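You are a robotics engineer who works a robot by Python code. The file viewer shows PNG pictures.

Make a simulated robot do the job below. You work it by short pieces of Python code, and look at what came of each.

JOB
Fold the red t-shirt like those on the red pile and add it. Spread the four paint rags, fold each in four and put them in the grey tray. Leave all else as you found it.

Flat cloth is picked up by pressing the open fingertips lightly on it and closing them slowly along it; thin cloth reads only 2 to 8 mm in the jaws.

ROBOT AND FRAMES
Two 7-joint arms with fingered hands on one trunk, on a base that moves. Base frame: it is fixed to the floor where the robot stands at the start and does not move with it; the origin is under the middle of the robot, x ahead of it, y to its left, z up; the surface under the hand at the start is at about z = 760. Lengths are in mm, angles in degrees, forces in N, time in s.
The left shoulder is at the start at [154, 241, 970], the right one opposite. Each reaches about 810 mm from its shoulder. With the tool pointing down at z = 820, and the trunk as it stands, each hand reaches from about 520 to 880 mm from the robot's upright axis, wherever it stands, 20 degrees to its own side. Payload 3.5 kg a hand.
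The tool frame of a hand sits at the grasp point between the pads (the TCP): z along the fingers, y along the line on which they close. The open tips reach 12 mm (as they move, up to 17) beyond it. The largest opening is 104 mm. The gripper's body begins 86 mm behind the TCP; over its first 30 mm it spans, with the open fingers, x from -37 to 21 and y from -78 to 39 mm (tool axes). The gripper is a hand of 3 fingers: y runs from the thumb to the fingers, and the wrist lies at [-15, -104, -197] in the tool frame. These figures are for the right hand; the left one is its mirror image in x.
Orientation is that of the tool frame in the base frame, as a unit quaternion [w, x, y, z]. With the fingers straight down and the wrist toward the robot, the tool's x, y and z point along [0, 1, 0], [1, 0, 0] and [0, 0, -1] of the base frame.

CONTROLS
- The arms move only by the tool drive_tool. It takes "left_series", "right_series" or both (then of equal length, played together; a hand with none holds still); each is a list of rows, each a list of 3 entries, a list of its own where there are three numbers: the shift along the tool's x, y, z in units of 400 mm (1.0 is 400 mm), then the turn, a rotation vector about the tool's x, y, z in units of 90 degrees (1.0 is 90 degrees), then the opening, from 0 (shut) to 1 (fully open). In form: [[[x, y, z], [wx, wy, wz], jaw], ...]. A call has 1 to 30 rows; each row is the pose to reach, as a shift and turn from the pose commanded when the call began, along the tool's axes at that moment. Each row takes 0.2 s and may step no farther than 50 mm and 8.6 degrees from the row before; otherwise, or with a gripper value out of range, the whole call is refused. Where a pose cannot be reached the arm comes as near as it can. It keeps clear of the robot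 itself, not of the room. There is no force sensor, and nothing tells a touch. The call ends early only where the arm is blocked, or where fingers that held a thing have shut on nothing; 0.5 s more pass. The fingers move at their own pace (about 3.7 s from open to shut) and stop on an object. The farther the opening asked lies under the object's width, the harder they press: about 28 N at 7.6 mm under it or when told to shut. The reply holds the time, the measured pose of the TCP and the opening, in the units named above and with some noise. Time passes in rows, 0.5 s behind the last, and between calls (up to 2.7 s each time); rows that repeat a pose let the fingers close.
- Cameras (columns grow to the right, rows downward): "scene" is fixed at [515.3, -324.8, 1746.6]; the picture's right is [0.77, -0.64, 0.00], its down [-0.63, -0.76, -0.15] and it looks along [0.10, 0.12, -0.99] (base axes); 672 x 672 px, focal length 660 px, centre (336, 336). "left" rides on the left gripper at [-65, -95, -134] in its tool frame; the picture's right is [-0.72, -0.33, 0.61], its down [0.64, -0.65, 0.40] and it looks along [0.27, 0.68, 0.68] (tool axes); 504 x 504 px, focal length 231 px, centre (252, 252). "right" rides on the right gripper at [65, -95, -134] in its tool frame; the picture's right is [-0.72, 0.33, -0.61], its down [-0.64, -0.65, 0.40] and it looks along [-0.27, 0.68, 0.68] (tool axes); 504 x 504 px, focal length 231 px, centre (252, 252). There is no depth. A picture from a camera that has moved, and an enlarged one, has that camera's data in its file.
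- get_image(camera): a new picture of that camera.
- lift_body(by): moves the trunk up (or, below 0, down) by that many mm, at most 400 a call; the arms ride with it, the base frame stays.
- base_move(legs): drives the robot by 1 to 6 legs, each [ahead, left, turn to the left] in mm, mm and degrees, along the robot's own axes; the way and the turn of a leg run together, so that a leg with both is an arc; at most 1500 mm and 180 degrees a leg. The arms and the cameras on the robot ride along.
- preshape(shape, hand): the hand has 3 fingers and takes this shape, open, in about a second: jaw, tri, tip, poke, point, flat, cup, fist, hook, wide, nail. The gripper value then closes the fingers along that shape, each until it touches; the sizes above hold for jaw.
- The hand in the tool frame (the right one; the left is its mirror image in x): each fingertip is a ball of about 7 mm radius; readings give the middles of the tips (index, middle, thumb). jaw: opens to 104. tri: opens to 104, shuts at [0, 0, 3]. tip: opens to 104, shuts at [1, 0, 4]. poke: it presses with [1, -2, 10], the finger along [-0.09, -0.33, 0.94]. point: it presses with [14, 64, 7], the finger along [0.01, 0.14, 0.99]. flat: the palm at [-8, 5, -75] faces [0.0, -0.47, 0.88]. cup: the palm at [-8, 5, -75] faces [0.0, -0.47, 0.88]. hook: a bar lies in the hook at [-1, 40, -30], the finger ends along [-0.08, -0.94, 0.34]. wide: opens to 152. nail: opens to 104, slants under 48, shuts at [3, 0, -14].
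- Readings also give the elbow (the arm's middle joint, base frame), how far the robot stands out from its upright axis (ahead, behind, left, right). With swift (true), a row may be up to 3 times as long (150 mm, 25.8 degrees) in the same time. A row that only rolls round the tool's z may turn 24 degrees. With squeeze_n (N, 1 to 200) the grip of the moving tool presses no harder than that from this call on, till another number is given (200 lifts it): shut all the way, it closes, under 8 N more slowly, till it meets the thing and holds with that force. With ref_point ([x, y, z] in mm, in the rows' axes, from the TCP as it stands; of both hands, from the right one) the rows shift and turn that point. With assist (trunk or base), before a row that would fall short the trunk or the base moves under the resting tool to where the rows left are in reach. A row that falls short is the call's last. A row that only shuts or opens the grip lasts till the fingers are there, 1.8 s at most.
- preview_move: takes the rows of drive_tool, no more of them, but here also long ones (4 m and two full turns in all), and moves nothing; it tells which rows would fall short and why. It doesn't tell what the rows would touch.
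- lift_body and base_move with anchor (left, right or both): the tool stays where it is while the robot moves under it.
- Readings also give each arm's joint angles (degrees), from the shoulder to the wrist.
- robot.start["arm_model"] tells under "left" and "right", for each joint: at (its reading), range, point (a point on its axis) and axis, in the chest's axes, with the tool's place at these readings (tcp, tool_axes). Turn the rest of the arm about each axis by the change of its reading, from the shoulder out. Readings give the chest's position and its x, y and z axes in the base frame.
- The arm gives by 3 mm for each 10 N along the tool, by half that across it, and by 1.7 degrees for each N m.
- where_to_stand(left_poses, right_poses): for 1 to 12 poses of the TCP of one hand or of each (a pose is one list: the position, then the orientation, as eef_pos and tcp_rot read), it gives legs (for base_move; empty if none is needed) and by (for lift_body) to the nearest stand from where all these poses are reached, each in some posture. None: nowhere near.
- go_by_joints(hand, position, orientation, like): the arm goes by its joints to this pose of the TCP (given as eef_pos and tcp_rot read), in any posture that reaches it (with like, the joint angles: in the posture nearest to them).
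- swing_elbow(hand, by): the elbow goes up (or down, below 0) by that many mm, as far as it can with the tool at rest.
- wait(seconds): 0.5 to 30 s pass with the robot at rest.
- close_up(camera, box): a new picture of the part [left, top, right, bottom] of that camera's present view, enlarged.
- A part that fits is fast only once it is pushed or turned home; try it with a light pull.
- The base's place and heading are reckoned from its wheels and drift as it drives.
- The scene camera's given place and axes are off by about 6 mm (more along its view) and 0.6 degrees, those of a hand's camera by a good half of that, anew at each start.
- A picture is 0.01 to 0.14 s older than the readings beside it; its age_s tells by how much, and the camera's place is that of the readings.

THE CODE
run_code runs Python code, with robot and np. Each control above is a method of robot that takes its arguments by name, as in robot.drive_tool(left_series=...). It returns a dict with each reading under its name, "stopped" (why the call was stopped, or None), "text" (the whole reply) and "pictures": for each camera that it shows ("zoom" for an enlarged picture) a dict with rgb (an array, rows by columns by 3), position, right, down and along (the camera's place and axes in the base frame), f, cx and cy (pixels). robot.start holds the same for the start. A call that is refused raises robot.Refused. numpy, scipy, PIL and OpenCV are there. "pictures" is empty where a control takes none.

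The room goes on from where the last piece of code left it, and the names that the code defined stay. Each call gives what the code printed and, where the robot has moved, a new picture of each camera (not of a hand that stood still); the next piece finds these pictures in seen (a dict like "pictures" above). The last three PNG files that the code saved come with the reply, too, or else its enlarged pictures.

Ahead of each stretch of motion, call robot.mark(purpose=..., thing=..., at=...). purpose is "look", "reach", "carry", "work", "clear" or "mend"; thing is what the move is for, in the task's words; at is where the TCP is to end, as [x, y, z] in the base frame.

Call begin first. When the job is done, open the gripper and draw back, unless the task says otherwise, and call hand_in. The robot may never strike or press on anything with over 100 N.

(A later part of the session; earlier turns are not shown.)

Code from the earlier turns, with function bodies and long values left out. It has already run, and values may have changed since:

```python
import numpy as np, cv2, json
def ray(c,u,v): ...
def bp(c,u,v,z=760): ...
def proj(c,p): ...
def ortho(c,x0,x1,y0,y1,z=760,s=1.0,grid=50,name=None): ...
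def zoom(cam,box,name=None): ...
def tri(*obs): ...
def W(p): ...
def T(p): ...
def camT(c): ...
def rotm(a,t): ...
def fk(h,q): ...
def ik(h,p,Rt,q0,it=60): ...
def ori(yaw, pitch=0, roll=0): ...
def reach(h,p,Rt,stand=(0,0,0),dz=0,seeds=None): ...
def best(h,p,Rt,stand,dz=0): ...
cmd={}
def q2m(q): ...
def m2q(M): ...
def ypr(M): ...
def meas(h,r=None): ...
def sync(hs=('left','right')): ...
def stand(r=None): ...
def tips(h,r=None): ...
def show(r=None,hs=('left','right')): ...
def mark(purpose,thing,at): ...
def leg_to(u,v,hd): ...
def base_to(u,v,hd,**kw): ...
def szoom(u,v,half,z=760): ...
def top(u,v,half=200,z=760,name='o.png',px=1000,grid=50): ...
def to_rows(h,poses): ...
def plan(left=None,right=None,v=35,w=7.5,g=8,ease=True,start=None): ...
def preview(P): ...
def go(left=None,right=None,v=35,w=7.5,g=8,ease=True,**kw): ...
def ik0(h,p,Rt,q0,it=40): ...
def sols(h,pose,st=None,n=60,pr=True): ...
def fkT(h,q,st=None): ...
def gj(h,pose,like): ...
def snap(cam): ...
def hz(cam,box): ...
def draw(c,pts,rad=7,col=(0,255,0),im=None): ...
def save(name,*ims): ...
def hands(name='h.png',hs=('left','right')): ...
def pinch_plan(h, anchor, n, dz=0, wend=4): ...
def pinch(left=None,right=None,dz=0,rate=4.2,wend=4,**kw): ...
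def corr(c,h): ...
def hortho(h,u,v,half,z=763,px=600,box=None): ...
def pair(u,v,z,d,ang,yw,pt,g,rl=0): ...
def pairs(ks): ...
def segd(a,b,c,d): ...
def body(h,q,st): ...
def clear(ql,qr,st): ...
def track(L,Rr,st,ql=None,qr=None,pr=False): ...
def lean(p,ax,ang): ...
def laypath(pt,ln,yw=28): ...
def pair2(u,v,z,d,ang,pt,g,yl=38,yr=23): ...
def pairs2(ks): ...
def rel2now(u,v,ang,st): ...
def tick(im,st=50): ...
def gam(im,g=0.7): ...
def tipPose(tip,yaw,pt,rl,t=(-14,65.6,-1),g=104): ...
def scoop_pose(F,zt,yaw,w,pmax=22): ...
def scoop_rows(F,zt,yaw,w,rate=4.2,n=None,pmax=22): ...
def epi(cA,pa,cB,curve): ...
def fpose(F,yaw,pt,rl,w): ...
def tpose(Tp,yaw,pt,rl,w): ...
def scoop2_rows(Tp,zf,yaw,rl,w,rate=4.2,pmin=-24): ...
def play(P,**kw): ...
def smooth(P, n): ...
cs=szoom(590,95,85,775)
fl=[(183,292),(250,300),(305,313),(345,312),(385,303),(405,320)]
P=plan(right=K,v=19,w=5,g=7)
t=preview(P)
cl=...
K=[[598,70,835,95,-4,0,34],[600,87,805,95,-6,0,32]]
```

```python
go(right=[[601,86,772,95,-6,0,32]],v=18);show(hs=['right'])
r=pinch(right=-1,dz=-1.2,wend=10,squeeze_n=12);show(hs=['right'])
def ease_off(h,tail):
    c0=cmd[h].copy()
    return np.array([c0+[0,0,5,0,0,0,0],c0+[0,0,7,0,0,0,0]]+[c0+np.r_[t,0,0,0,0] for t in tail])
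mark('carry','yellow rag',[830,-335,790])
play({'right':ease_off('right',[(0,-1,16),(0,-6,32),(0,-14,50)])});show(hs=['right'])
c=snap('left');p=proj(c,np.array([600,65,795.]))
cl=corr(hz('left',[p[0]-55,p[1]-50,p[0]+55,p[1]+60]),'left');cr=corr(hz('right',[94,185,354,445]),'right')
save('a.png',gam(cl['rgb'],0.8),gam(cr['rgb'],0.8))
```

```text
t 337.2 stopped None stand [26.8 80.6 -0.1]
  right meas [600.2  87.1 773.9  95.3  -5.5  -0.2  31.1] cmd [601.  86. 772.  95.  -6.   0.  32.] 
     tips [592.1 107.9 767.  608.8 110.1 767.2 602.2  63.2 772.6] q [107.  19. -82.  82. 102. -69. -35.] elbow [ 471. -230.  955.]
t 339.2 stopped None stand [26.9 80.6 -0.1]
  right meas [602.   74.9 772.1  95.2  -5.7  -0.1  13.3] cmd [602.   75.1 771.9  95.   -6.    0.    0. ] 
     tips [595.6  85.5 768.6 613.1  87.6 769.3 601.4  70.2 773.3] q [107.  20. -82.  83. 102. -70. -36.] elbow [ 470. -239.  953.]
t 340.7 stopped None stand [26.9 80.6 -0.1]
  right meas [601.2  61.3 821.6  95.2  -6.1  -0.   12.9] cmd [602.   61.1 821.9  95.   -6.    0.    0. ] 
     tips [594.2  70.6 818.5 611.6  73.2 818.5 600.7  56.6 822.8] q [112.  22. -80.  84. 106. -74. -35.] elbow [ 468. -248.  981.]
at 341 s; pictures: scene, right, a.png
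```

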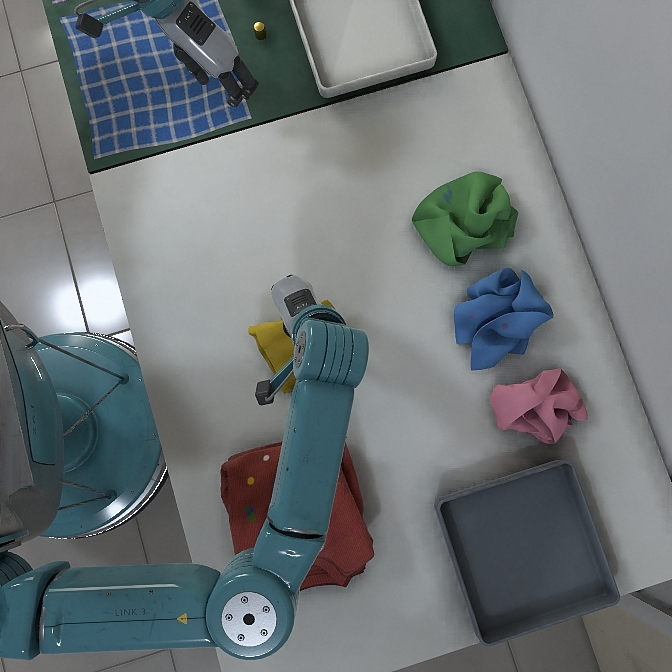

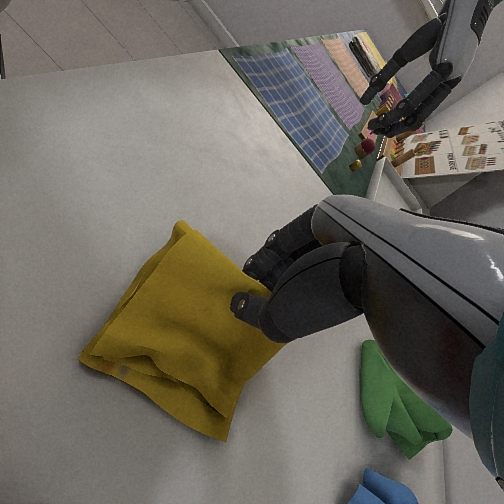

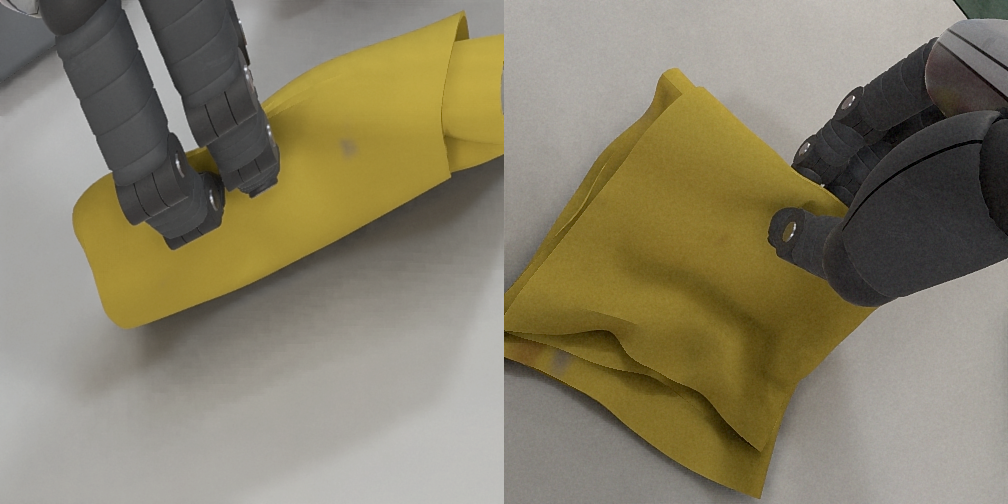

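```python
cs=top(805,-325,130,z=810,name='c.png',grid=20)
for st in [(87,-140,0),(87,-100,0),(100,-100,0),(100,-160,0)]:
    for nm,K in {'y0':[[740,-325,945,5,0,0],[745,-325,870,5,0,0],[835,-325,785,5,-10,0]],'y90':[[805,-385,945,90,0,0],[805,-380,870,90,0,0],[805,-290,785,90,-10,0]]}.items():
        q=[112,22,-80,84,106,-74,-35];o=[]
        for p in K:
            q,e,m=reach('right',p[:3],ori(*p[3:6]),st,0,q);o.append((round(e),round(m),int(q[3])))
        print(st,nm,o)
```

```text
(87, -140, 0) y0 [(0, 32, 95), (0, 37, 100), (0, 43, 61)]
(87, -140, 0) y90 [(27, 2, 4), (13, 2, 4), (0, 20, 22)]
(87, -100, 0) y0 [(0, 32, 95), (0, 38, 101), (0, 44, 61)]
(87, -100, 0) y90 [(36, 9, 24), (21, 13, 24), (0, 21, 22)]
(100, -100, 0) y0 [(0, 31, 99), (0, 38, 104), (0, 43, 67)]
(100, -100, 0) y90 [(26, 8, 24), (9, 2, 4), (317, 2, 4)]
(100, -160, 0) y0 [(0, 31, 98), (0, 36, 103), (0, 42, 66)]
(100, -160, 0) y90 [(14, 2, 4), (0, 16, 21), (0, 29, 36)]
at 341 s; pictures: c.png
```

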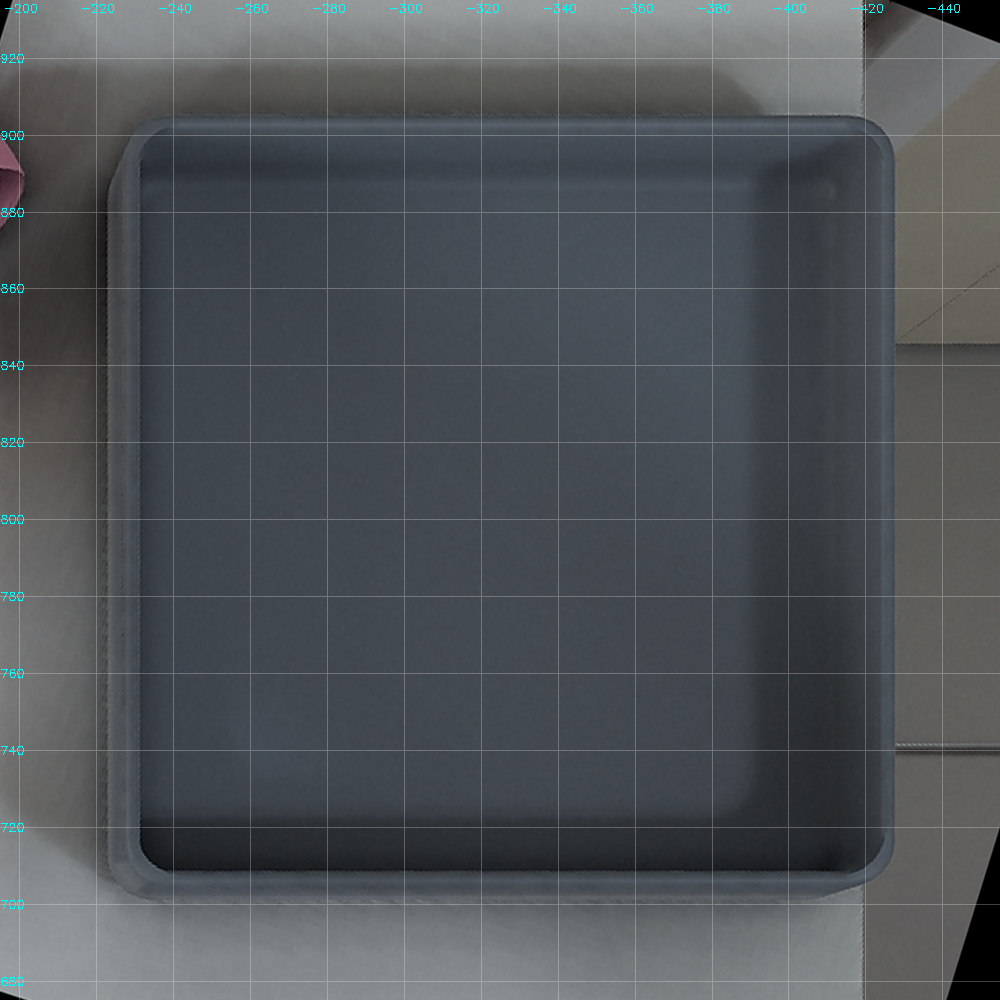

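```python
for st in [(85,80,0),(85,40,0),(85,0,0),(100,40,0)]:
    for yw in (0,-10):
        K=[[740,-328,945,yw,0,0],[745,-328,870,yw,0,0],[835,-328,785,yw,-10,0],[850,-328,830,yw,-8,0],[850,-328,900,yw,0,0]]
        q=[112,22,-80,84,106,-74,15];o=[]
        for p in K:
            q,e,m=reach('right',p[:3],ori(*p[3:6]),st,0,q);o.append((round(e),round(m),int(q[3])))
        print(st,yw,o)
```

```text
(85, 80, 0) 0 [(0, 33, 84), (0, 42, 89), (0, 42, 44), (0, 34, 35), (0, 42, 48)]
(85, 80, 0) -10 [(0, 31, 86), (0, 39, 92), (0, 44, 47), (0, 39, 40), (0, 41, 52)]
(85, 40, 0) 0 [(0, 33, 88), (0, 41, 94), (0, 45, 51), (0, 42, 44), (0, 41, 54)]
(85, 40, 0) -10 [(0, 30, 90), (0, 37, 96), (0, 43, 54), (0, 41, 47), (0, 40, 57)]
(85, 0, 0) 0 [(0, 32, 92), (0, 40, 97), (0, 44, 56), (0, 41, 50), (0, 41, 59)]
(85, 0, 0) -10 [(0, 29, 93), (0, 36, 99), (0, 43, 58), (0, 40, 52), (0, 39, 61)]
(100, 40, 0) 0 [(0, 32, 92), (0, 40, 98), (0, 44, 59), (0, 41, 53), (0, 41, 61)]
(100, 40, 0) -10 [(0, 29, 94), (0, 36, 100), (0, 43, 61), (0, 40, 56), (0, 39, 64)]
at 341 s; pictures: none, as the robot has not moved
```

```python
mark('carry','yellow rag',[840,-328,786])
K=[[603,40,870,92,-5,0,0],[640,10,935,70,-2,0,0]]
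go(right=K,v=30)
base_to(85,60,0);sync();show()
c=snap('left');p=proj(c,cmd['right'][:3]-[0,0,50]);print(p)
cr=corr(hz('right',[94,185,354,445]),'right')
try:
    cl=corr(hz('left',[p[0]-55,max(p[1]-55,0),p[0]+55,max(p[1]-55,0)+110]),'left');save('a.png',gam(cl['rgb'],0.8),gam(cr['rgb'],0.8))
except Exception as e: print(e);save('a.png',gam(cr['rgb'],0.8))
```

```text
t 344.2 stopped None stand [82.9 55.9  0. ]
  left meas [646.4 380.2 880.  -48.   -0.2   0.2  37.7] cmd [646.4 380.2 880.  -48.   -0.2   0.2  38. ] 
     tips [658.6 357.8 875.9 671.2 368.5 875.5 629.3 400.8 877.6] q [120.  73. -80. 104. 107. -71. -17.] elbow [345. 581. 995.]
  right meas [697.1  -9.3 934.5  70.1  -1.9  -0.1   6.9] cmd [697.1  -9.3 934.5  70.1  -1.9  -0.1   0. ] 
     tips [694.6   1.8 930.5 709.7  -3.3 931.2 693.9 -14.  933.5] q [123.  29. -76.  82. 106. -76. -14.] elbow [ 505. -304. 1035.]
[290.8  26.2]
at 345 s; pictures: scene, right, left, a.png
```

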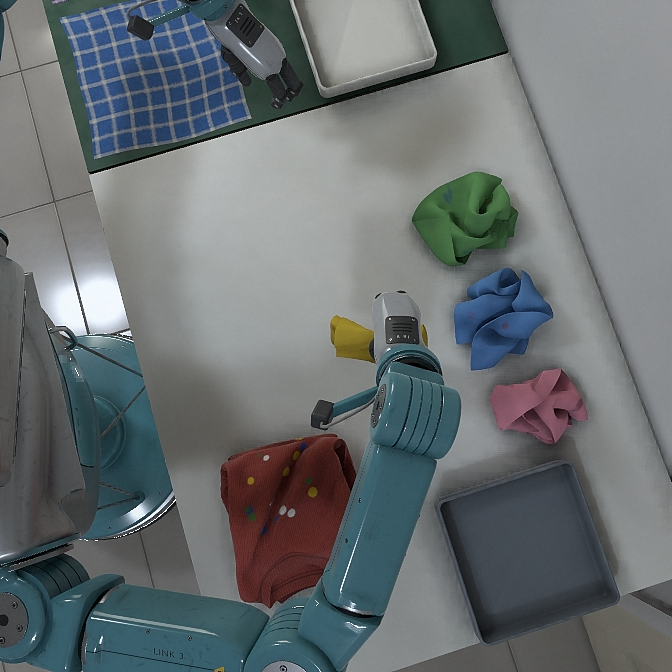

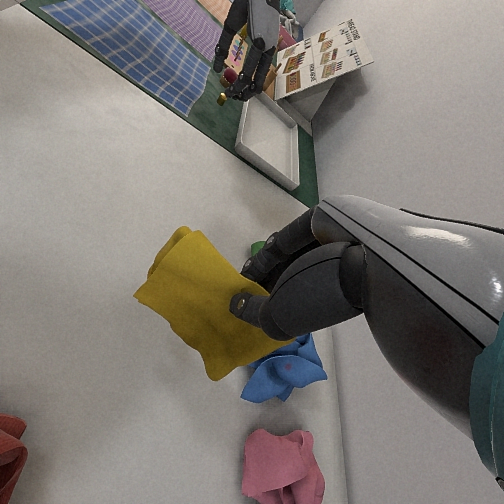

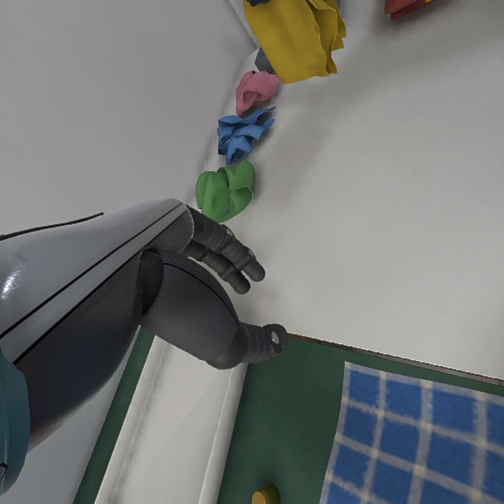

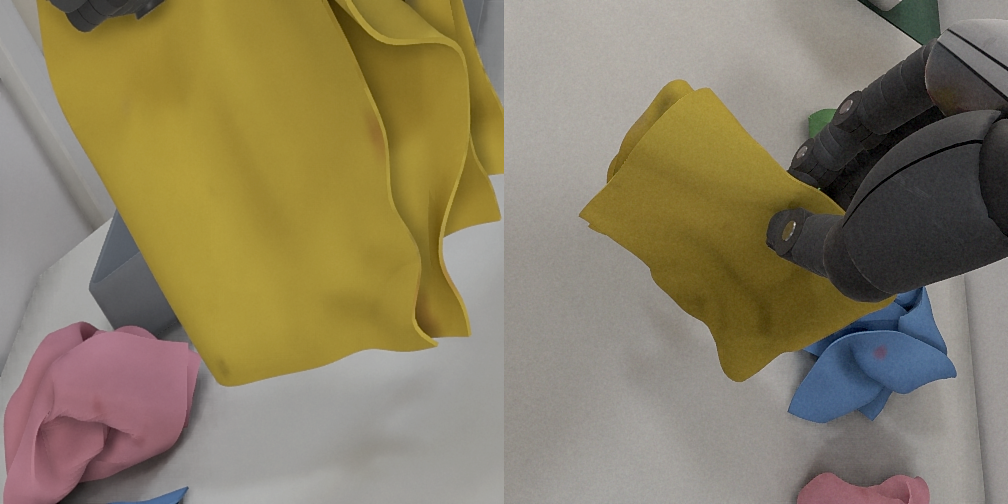

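```python
cr=corr(hz('right',[94,185,354,445]),'right');cl=corr(hz('left',[236,0,356,120]),'left');cs=szoom(690,-5,90,880)
save('a.png',gam(cl['rgb'],0.8),gam(cr['rgb'],0.8),cs['rgb'])
def onsphere(c,px,py,ctr,rad):
    o,d=ray(c,px,py);b=d@(o-ctr);q=b*b-((o-ctr)@(o-ctr)-rad*rad)
    return [o+d*(-b+s*np.sqrt(q)) for s in(-1,1)] if q>0 else o-d*b
```

```text
at 345 s; pictures: a.png
```

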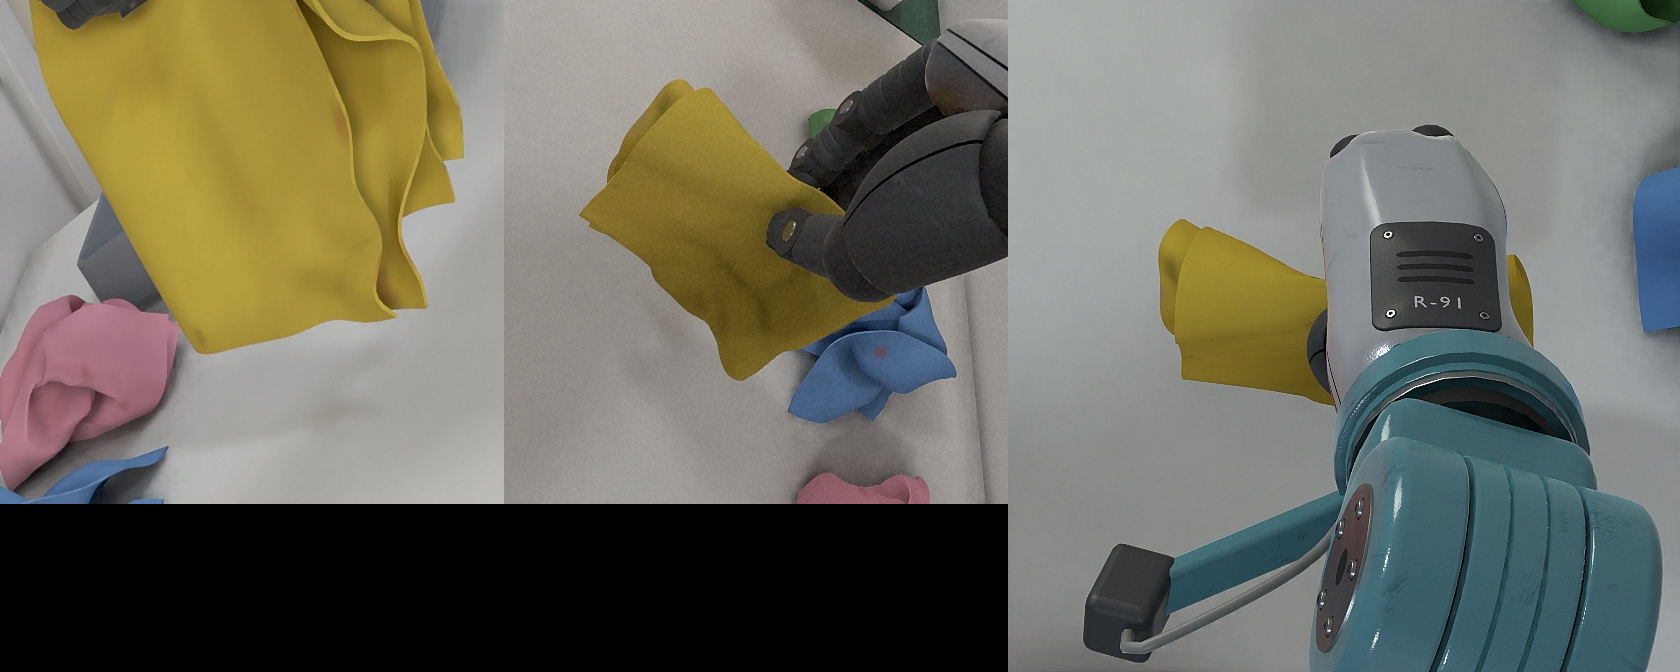

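```python
Rm=ori(*cmd['right'][3:6]);tc=cmd['right'][:3]
def tl(p): return (Rm.T@(np.array(p)-tc)).round()
p,e=tri((cs,174,378),(cr,76,216));print('thumb-side corner',tl(p),e,proj(cl,p))
p,e=tri((cs,174,220),(cr,175,80));print('spine end',tl(p),e)
for px in [(397,316),(203,352),(427,308)]:
    for rad in (120,135): print(px,rad,[tl(q) for q in onsphere(cl,*px,tc,rad)] if isinstance(onsphere(cl,*px,tc,rad),list) else ('tangent',tl(onsphere(cl,*px,tc,rad))))
print([tl(q) for q in onsphere(cr,237,378,tc,112)])
```

```text
thumb-side corner [ 62.  -5. 107.] [2.4, 2.4] [474.8 206. ]
spine end [67. 36. 25.] [0.5, 0.5]
(397, 316) 120 ('tangent', array([ 50.,  32., 109.]))
(397, 316) 135 [array([79., 68., 85.]), array([ 21.,  -4., 133.])]
(203, 352) 120 [array([39., 98., 57.]), array([-50.,  17., 108.])]
(203, 352) 135 [array([ 55., 114.,  47.]), array([-66.,   2., 118.])]
(427, 308) 120 ('tangent', array([ 59.,  29., 112.]))
(427, 308) 135 [array([79., 55., 95.]), array([ 39.,   4., 129.])]
[array([ 33., -78., -74.]), array([-53., -32.,  94.])]
at 345 s; pictures: none, as the robot has not moved
```

```python
K=[[688,-170,962,38,0,0,0],[674,-310,945,6,0,0,0],[682,-335,895,0,0,0,0],[742,-335,870,0,0,0,0],[800,-335,838,0,-4,0,0],[826,-335,808,0,-8,0,0],[838,-335,788,0,-10,0,0]]
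P=plan(right=K,v=32,w=7);t=preview(P);print(t[:200],len(P['right']))
if 'short' not in t:
    play(P);show(hs=['right'])
    cr=corr(hz('right',[54,165,354,465]),'right');save('a.png',gam(cr['rgb'],0.8));top(805,-325,130,z=770,name='c.png',grid=20)
```

```text
every row is in reach
right fingertips at the last pose, as now bent (base frame): [[654.0, -630.0, 782.0], [648.0, -645.0, 783.0], [638.0, -629.0, 788.0]] 19
t 349.6 stopped None stand [83.2 55.8  0. ]
  right meas [ 837.5 -334.8  787.3   -0.1  -10.1    0.2    6.9] cmd [ 838. -335.  788.    0.  -10.    0.    0.] 
     tips [ 846.4 -328.8  782.   846.8 -344.7  782.6  830.9 -334.4  787.7] q [113.  38. -86.  43.  85. -67.   6.] elbow [ 489. -346.  982.]
at 350 s; pictures: scene, right, a.png, c.png
```

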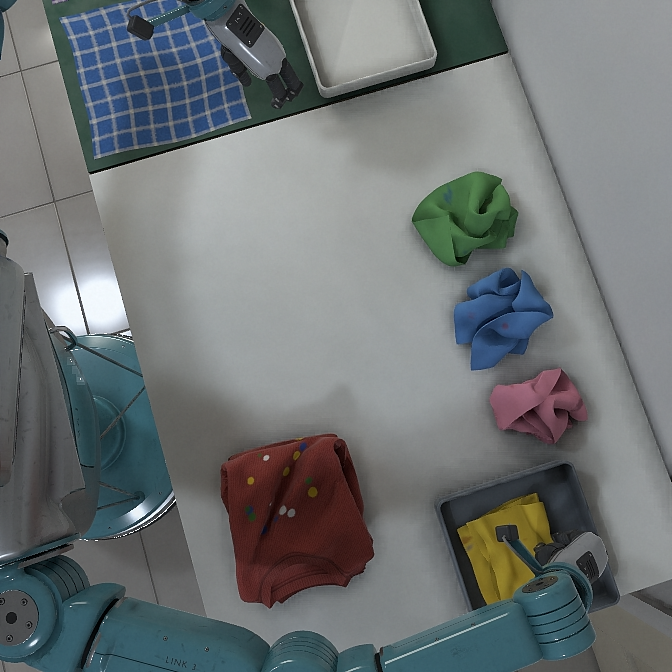

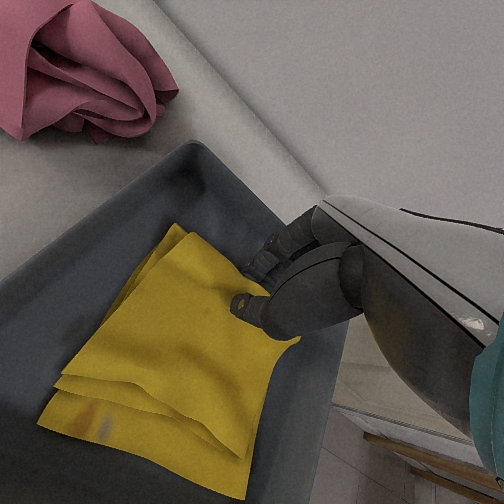

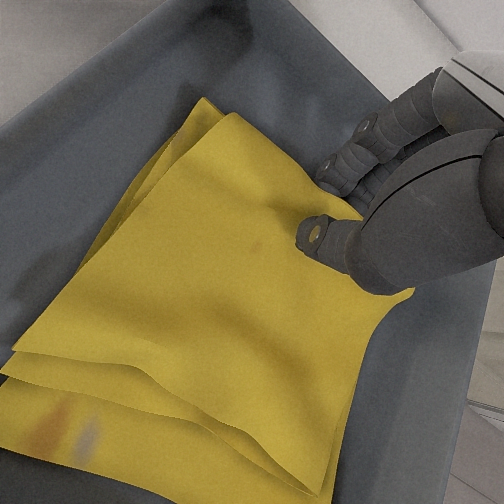

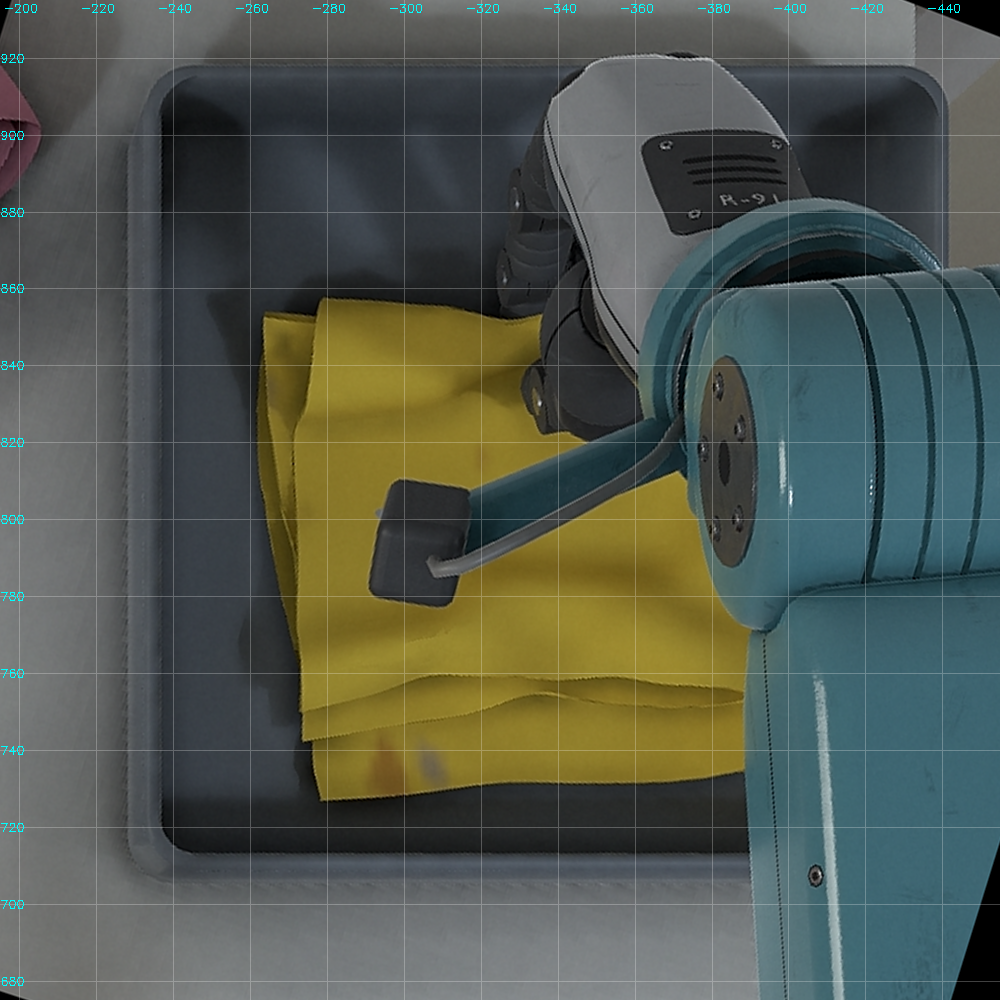

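```python
mark('clear','yellow rag',[800,-280,900])
K=[[840,-335,786,0,-6,0,18],[845,-335,800,0,-3,0,26],[846,-332,840,0,0,0,32],[800,-260,905,0,4,0,38]]
P=plan(right=K,v=24,w=6,g=6);t=preview(P);print(t[:200])
if 'short' not in t:
    play(P);show(hs=['right'])
    top(805,-325,130,z=770,name='c.png',grid=20)
    top(880,150,110,z=785,name='b.png',grid=20)
```

```text
every row is in reach
right fingertips at the last pose, as now bent (base frame): [[649.0, -547.0, 902.0], [642.0, -562.0, 903.0], [631.0, -546.0, 903.0]]
t 352.5 stopped None stand [83.2 55.8  0. ]
  right meas [ 800.  -260.1  905.    -0.1    3.9    0.1   36.6] cmd [ 800. -260.  905.    0.    4.    0.   38.] 
     tips [ 826.3 -254.1  902.3  826.2 -270.8  902.4  774.6 -259.5  899.6] q [125.  51. -87.  83.  74. -70.  34.] elbow [ 441. -399. 1024.]
at 352 s; pictures: scene, right, c.png, b.png
```

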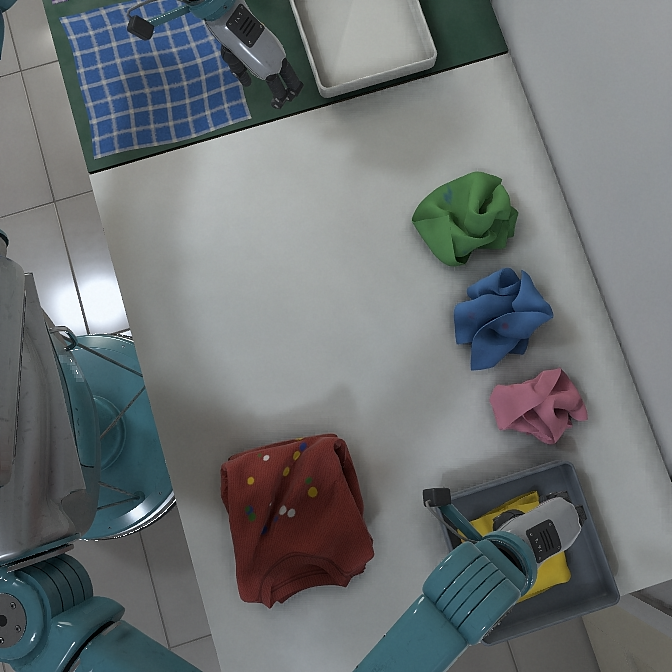

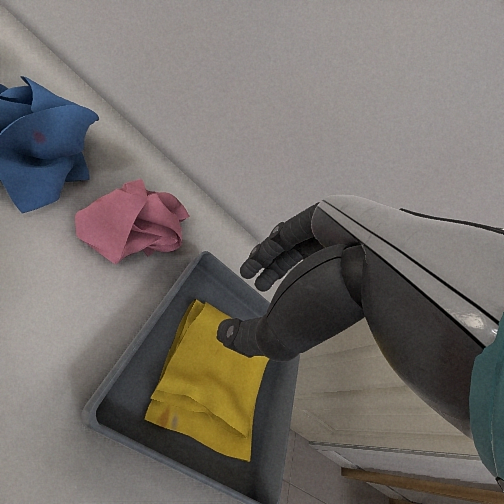

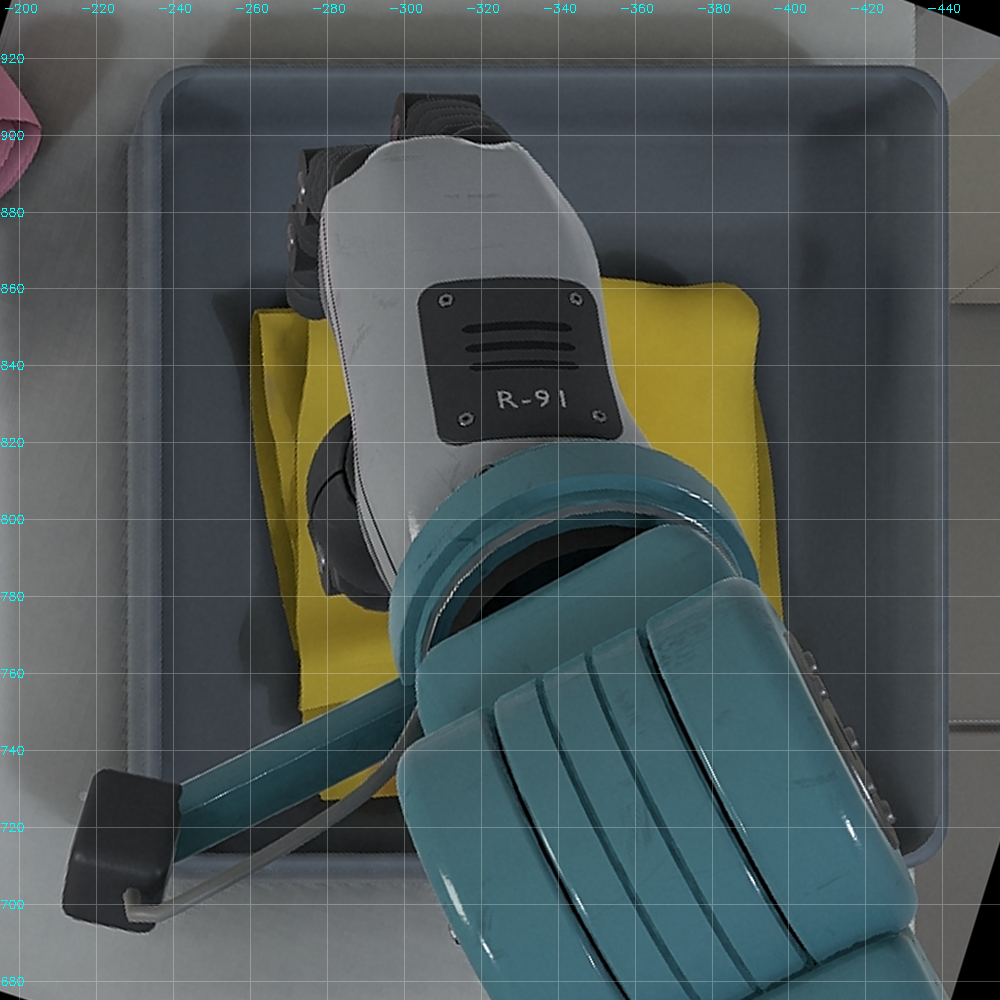

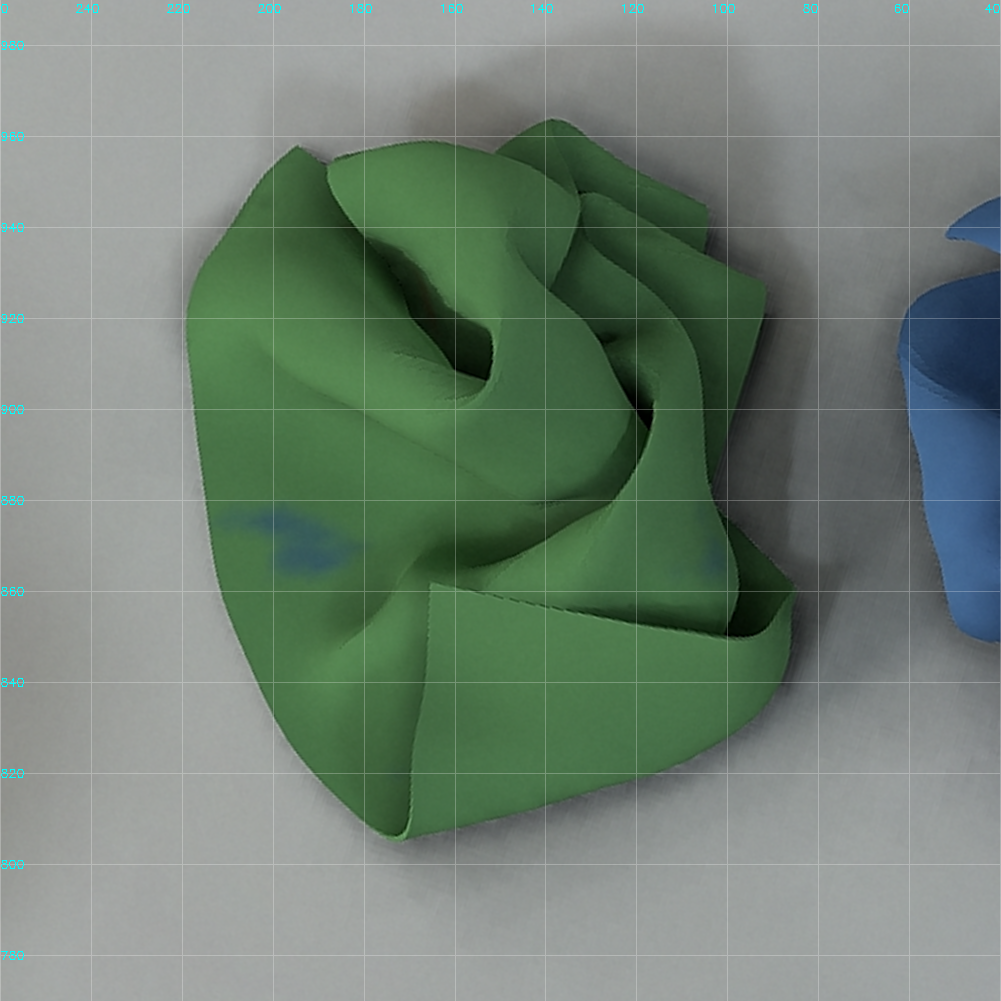

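```python
c=snap('left');p=proj(c,np.array([865,150,785.]));print(p)
cl=corr(hz('left',[p[0]-42,p[1]-42,p[0]+42,p[1]+42]),'left');cs=szoom(860,150,70,785)
c=snap('right');p=proj(c,np.array([890,-150,785.]));print(p)
cr=corr(hz('right',[p[0]-65,p[1]-65,p[0]+65,p[1]+65]),'right');cs_p=szoom(890,-150,70,785)
save('a.png',gam(cl['rgb'],0.8),gam(cs['rgb'],0.8));save('b.png',gam(cr['rgb'],0.8),gam(cs_p['rgb'],0.8))
cr_p=cr
cr_b=corr(hz('right',[0,70,150,220]),'right');cs_b=szoom(880,0,80,785);save('c.png',gam(cr_b['rgb'],0.7),gam(cs_b['rgb'],0.8))
```

```text
[227.8 186.1]
[142.3 221. ]
at 352 s; pictures: a.png, b.png, c.png
```

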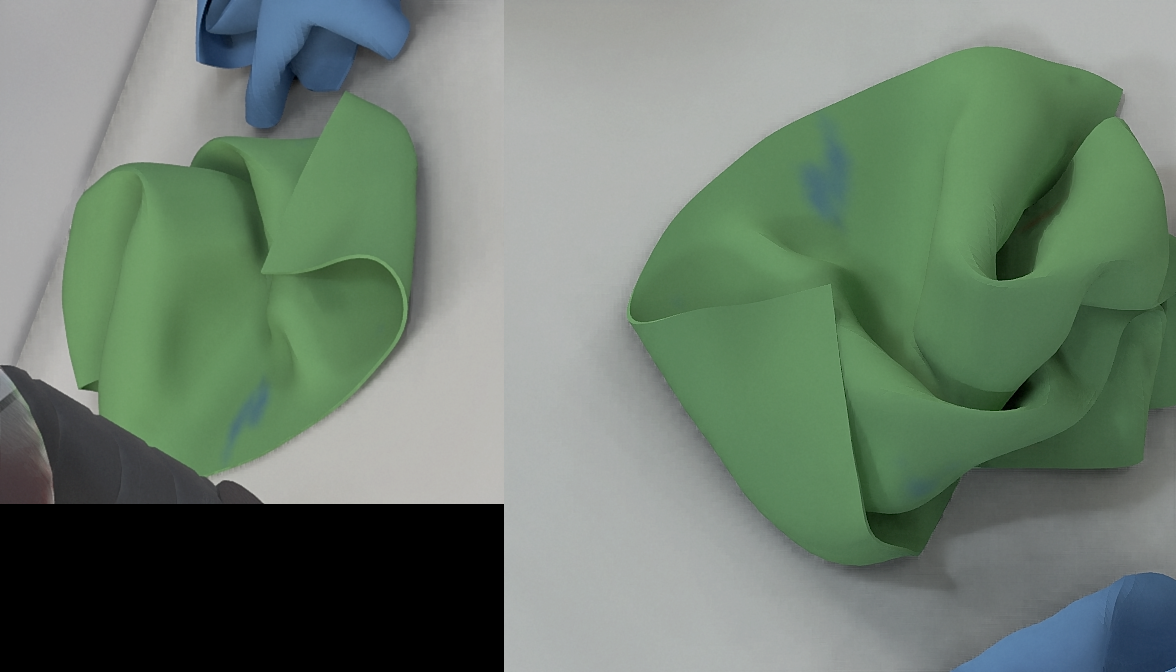

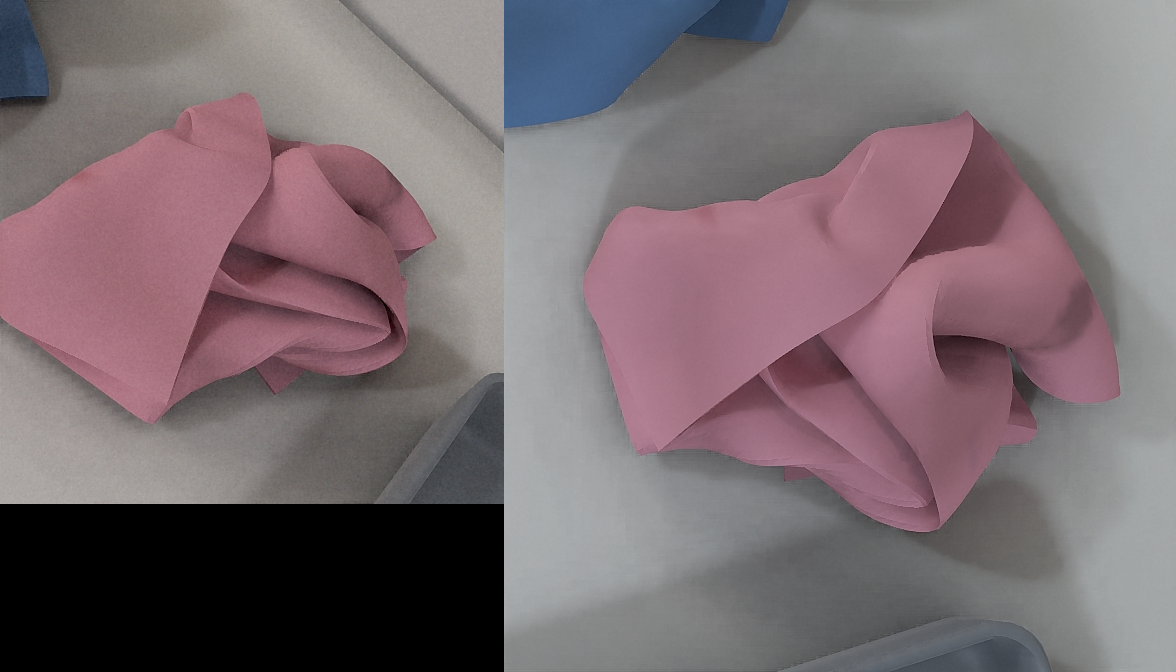

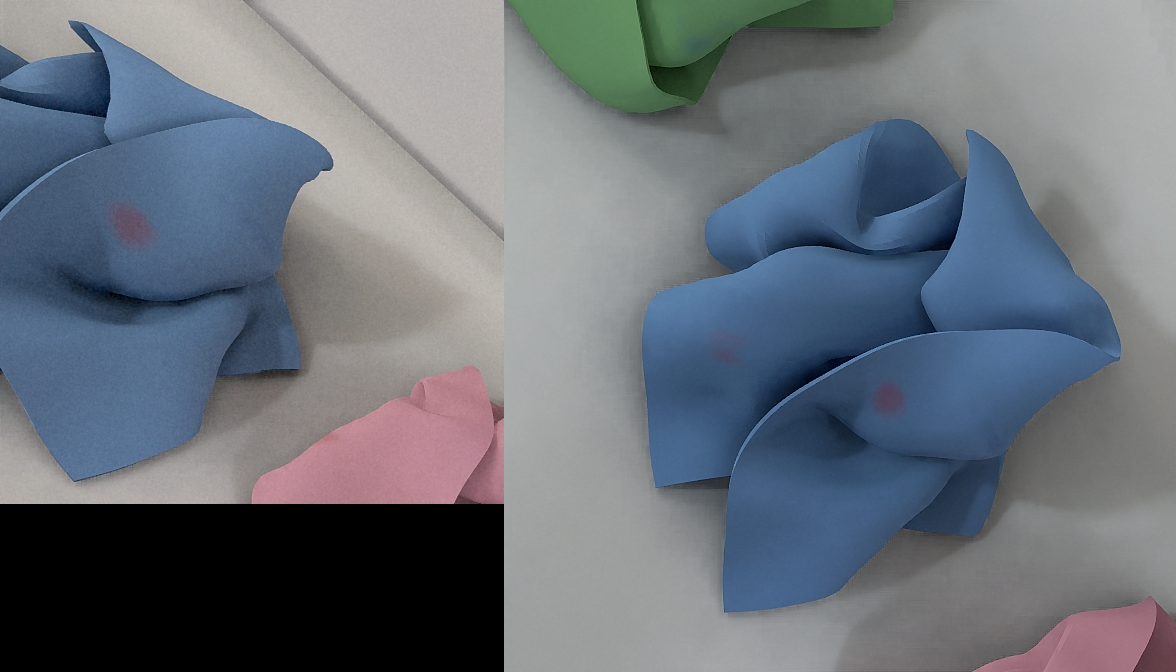

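```python
print('G1',tri((cs,327,285),(cl,262,272)))
le=[(327,285),(270,297),(200,313),(150,322),(128,320)]
for pa in [(295,274),(330,265),(365,257),(395,275)]: print(pa,epi(cl,pa,cs,le))
fe=[(327,285),(335,360),(345,430),(362,520),(380,543),(414,553)]
for pa in [(280,228),(300,180),(322,135)]: print('far',pa,epi(cl,pa,cs,fe))
print('ridge',epi(cl,(280,325),cs,[(250,232),(290,255),(335,275),(360,290)]),epi(cl,(292,365),cs,[(230,220),(250,232),(290,255),(335,275)]))
print('stain',tri((cs,322,175),(cl,252,412)))
print('B1',tri((cs_b,221,611),(cr_b,75,481)))
print('P',tri((cs_p,156,450),(cr_p,158,421)),tri((cs_p,281,480),(cr_p,275,394)))
```

```text
G1 (array([857.1, 160.2, 795. ]), [2.7, 2.7])
(295, 274) (array([837.9, 164.1, 794.1]), [0.0, 0.0])
(330, 265) (array([822.4, 165.1, 794.2]), [0.0, 0.0])
(365, 257) (array([806.2, 167.7, 795.3]), [0.0, 0.0])
(395, 275) (array([803.9, 169.6, 786.6]), [2.3, 2.3])
far (280, 228) (array([854.9, 140.6, 792.9]), [0.0, 0.0])
far (300, 180) (array([851.4, 123.2, 793.8]), [0.0, 0.0])
far (322, 135) (array([848.8, 105.1, 793.1]), [0.1, 0.1])
ridge (array([842.7, 181.8, 792.3]), [2.4, 2.4]) (array([841.6, 190.2, 783.2]), [1.4, 1.4])
stain (array([871.4, 196.4, 772.7]), [3.8, 3.8])
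B1 (array([822.9, -67.9, 763.7]), [0.7, 0.7])
P (array([ 839.3, -163.9,  763.2]), [0.7, 0.7]) (array([ 868.8, -181.9,  764.9]), [0.0, 0.0])
at 352 s; pictures: none, as the robot has not moved
```

```python
G=np.array([835,142,794.]);o=(-70,35,0);Rg=ori(*o);g0=G-3.5*Rg[:,2]
dd=np.array([np.cos(np.radians(-70)),np.sin(np.radians(-70)),0])
pre=g0-22*dd+[0,0,32];print(g0,pre)
KL=[[740,270,865,-60,20,0,40],list(pre)+list(o)+[40]]
KR=[[740,-190,935,10,4,8,42],[660,-130,960,22,2,20,46]]
P=plan(left=KL,right=KR,v=32,w=7);t=preview(P);print(t[:200],track(P['left'],P['right'],stand()))
q=[120,73,-80,104,107,-71,-17]
for p in list(P['left'])+[np.r_[g0,o,0]]:
    q,e,m=reach('left',p[:3],ori(*p[3:6]),stand(),0,q)
print(q.round(),fkT('left',q,stand()))
```

```text
[834.3 143.9 796.9] [826.8 164.6 828.9]
every row is in reach
left fingertips at the last pose, as now bent (base frame): [[819.0, -189.0, 840.0], [836.0, -191.0, 841.0], [828.0, -147.0, 811.0]]
right fingertips at the last pose, as now ben (0, 37, 308)
[ 83.  16. -28.  50.  96. -68. -65.] (array([834.3, 143.9, 796.9]), array([-70.,  35.,  -0.]), array([506.5, 368. , 851.6]), array([780.6, 335.7, 898.6]))
at 352 s; pictures: scene
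```

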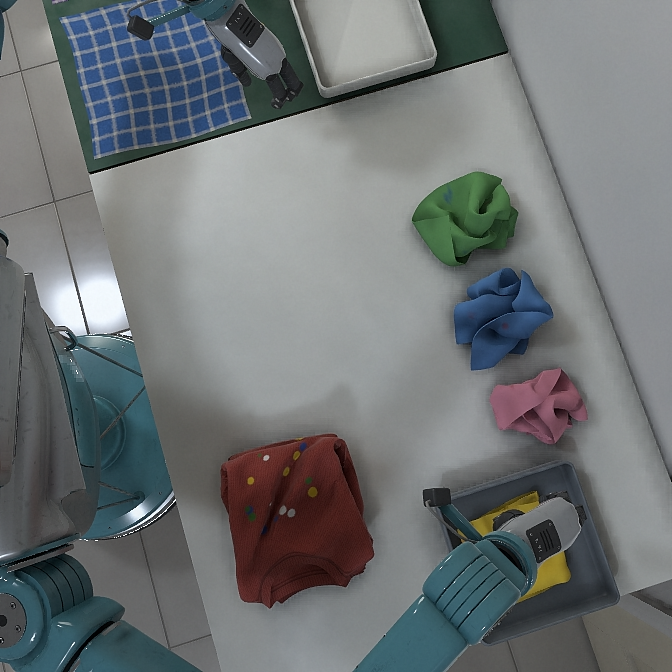

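```python
mark('reach','green rag',g0)
play(P);show()
cl_old=cl
cl=corr(hz('left',[190,190,370,370]),'left');cs=szoom(850,150,70,790)
c=snap('right');p=proj(c,np.array([845,150,790.]));print(p)
save('a.png',draw(cl,[G,[857,160,795],[822,165,794]],rad=2,im=gam(cl['rgb'],0.8)),gam(cs['rgb'],0.8))
```

```text
t 355.0 stopped None stand [83.2 55.9  0. ]
  left meas [827.  164.3 828.7 -69.8  35.1  -0.   39.6] cmd [826.8 164.6 828.9 -70.   35.    0.   40. ] 
     tips [829.4 140.2 840.9 845.7 145.2 840.8 820.  183.3 810.9] q [ 96.  30. -65.  54. 132. -54. -69.] elbow [503. 427. 912.]
  right meas [ 659.8 -129.5  960.2   21.8    2.1   20.1   44.2] cmd [ 660. -130.  960.   22.    2.   20.   46.] 
     tips [ 685.5 -112.3  959.5  690.  -127.3  953.4  631.9 -140.3  956.2] q [126.  60. -76. 107. 101. -69.  36.] elbow [ 406. -427. 1023.]
[182.3 194. ]
at 355 s; pictures: scene, right, left, a.png
```

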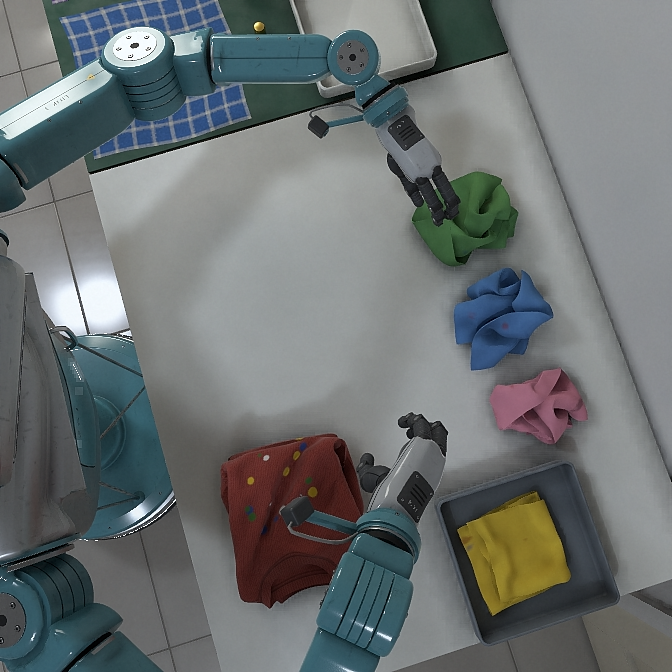

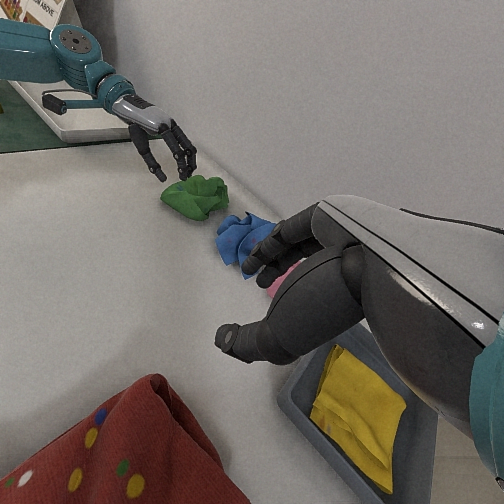

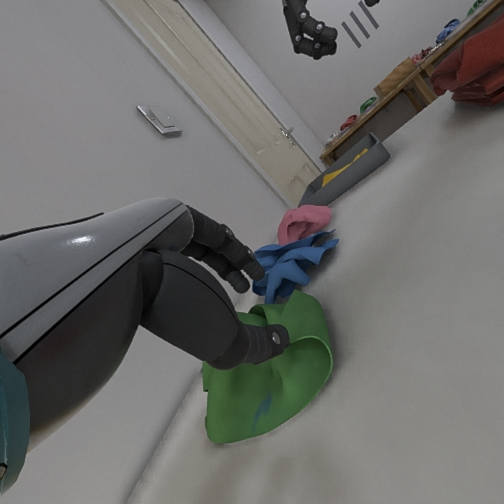

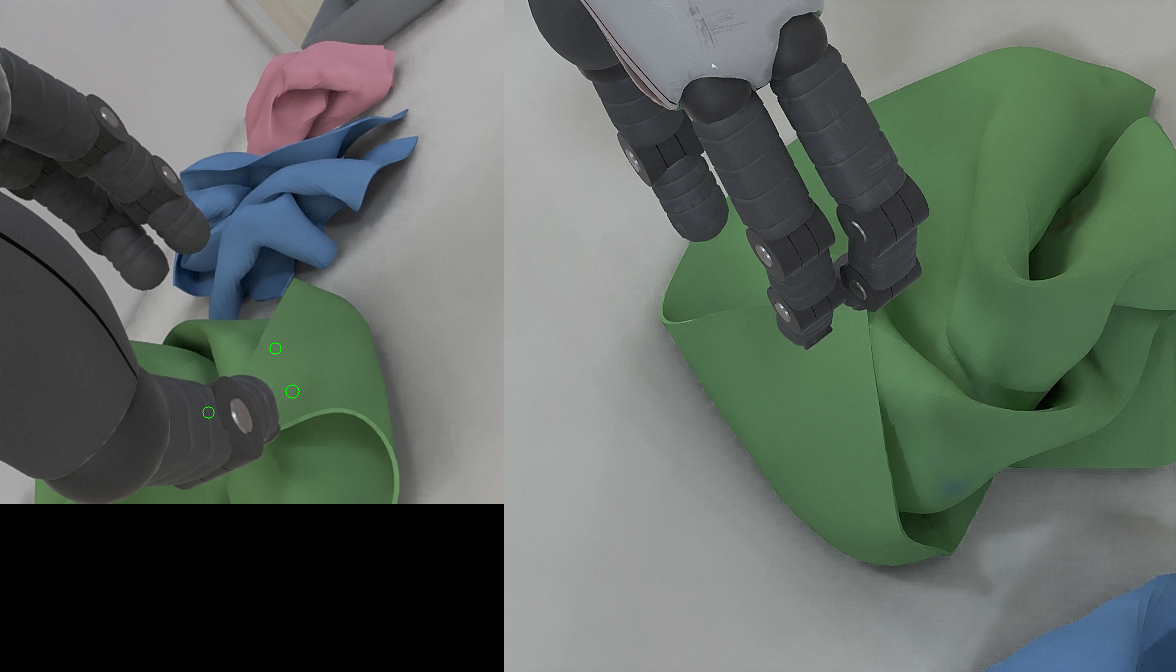

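```python
le=[(364,310),(300,311),(230,316),(185,322),(165,322)]
leo=[(262,272),(295,274),(330,265),(365,257),(395,275),(405,300)]
for pa in [(282,428),(310,416),(340,410),(370,420),(390,450)]: print(pa,epi(cl,pa,cs,le),epi(cl,pa,cl_old,leo))
fe=[(364,310),(372,380),(385,460),(397,520),(415,543),(448,553)]
for pa in [(250,360),(268,325),(285,295)]: print('far',pa,epi(cl,pa,cs,fe),epi(cl,pa,cl_old,[(262,272),(280,228),(300,180),(322,135),(346,93)]))
print(tri((cl,295,279),(cl_old,346,93)))
print('scene tips',[tri((cs,*px),(cl,*pl)) for px,pl in [((195,210),(248,410))]],tips('left'))
```

```text
(282, 428) (array([834.8, 165. , 784.1]), [0.0, 0.0]) (array([929.9,  69.8, 706.7]), [0.0, 0.0])
(310, 416) (array([822.1, 167. , 786.1]), [0.0, 0.0]) (array([884.5,  98.5, 730.7]), [0.0, 0.0])
(340, 410) (array([811.6, 168.9, 786.1]), [0.0, 0.0]) (array([837.1, 138.4, 761.1]), [0.1, 0.1])
(370, 420) (array([806.7, 171. , 781.8]), [1.2, 1.2]) (array([813.8, 160.1, 772.5]), [0.0, 0.0])
(390, 450) (array([808. , 173.1, 772.9]), [1.9, 1.9]) (array([808.3, 168.6, 772. ]), [2.4, 2.4])
far (250, 360) (array([854.8, 132.5, 788.1]), [0.1, 0.1]) (array([955.1,  23.2, 720.8]), [0.0, 0.0])
far (268, 325) (array([852.1, 115.6, 787.4]), [0.1, 0.1]) (array([941.7,   5.2, 725.6]), [0.0, 0.0])
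far (285, 295) (array([850.2,  97.9, 785.5]), [0.0, 0.0]) (array([896.7,  34.6, 753.6]), [1.0, 1.0])
(array([863.4,  67.7, 776. ]), [2.1, 2.1])
scene tips [(array([817. , 189.2, 811.5]), [2.3, 2.3])] [[829.4 140.2 840.9]
 [845.7 145.2 840.8]
 [820.  183.3 810.9]]
at 355 s; pictures: none, as the robot has not moved
```

```python
G=np.array([835,143,786.5]);g0=G-3.5*Rg[:,2]
K=[list(g0-17*dd+[0,0,8])+list(o)+[35],list(g0-6*dd+[0,0,0])+list(o)+[34],list(g0+2*dd)+list(o)+[34]]
P=plan(left=K,v=16);t=preview(P);print(t[:200])
if 'short' not in t:
    play(P);show(hs=['left'])
    a=gam(hz('left',[190,210,350,370])['rgb'],0.8)
    r=pinch(left=0,squeeze_n=12);show(hs=['left'])
    save('a.png',a,gam(hz('left',[190,210,350,370])['rgb'],0.8),gam(szoom(850,150,60,790)['rgb'],0.8))
```

```text
every row is in reach
left fingertips at the last pose, as now bent (base frame): [[818.0, -213.0, 801.0], [835.0, -215.0, 802.0], [826.0, -170.0, 772.0]]
t 356.4 stopped None stand [83.2 55.8  0. ]
  left meas [834.9 143.  789.9 -69.8  35.1  -0.   33.8] cmd [835.  143.  789.4 -70.   35.    0.   34. ] 
     tips [837.4 120.4 799.9 852.5 125.9 801.4 828.7 159.5 774. ] q [ 93.  24. -63.  48. 131. -54. -74.] elbow [509. 401. 894.]
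t 360.5 stopped None stand [83.2 55.8  0. ]
  left meas [834.9 143.2 789.9 -69.8  35.1  -0.    9.2] cmd [835.  143.  789.4 -70.   35.    0.    0. ] 
     tips [832.3 133.4 791.7 848.3 138.6 794.4 834.1 146.  787.1] q [ 93.  24. -63.  48. 131. -54. -74.] elbow [510. 402. 894.]
at 361 s; pictures: scene, left, a.png
```

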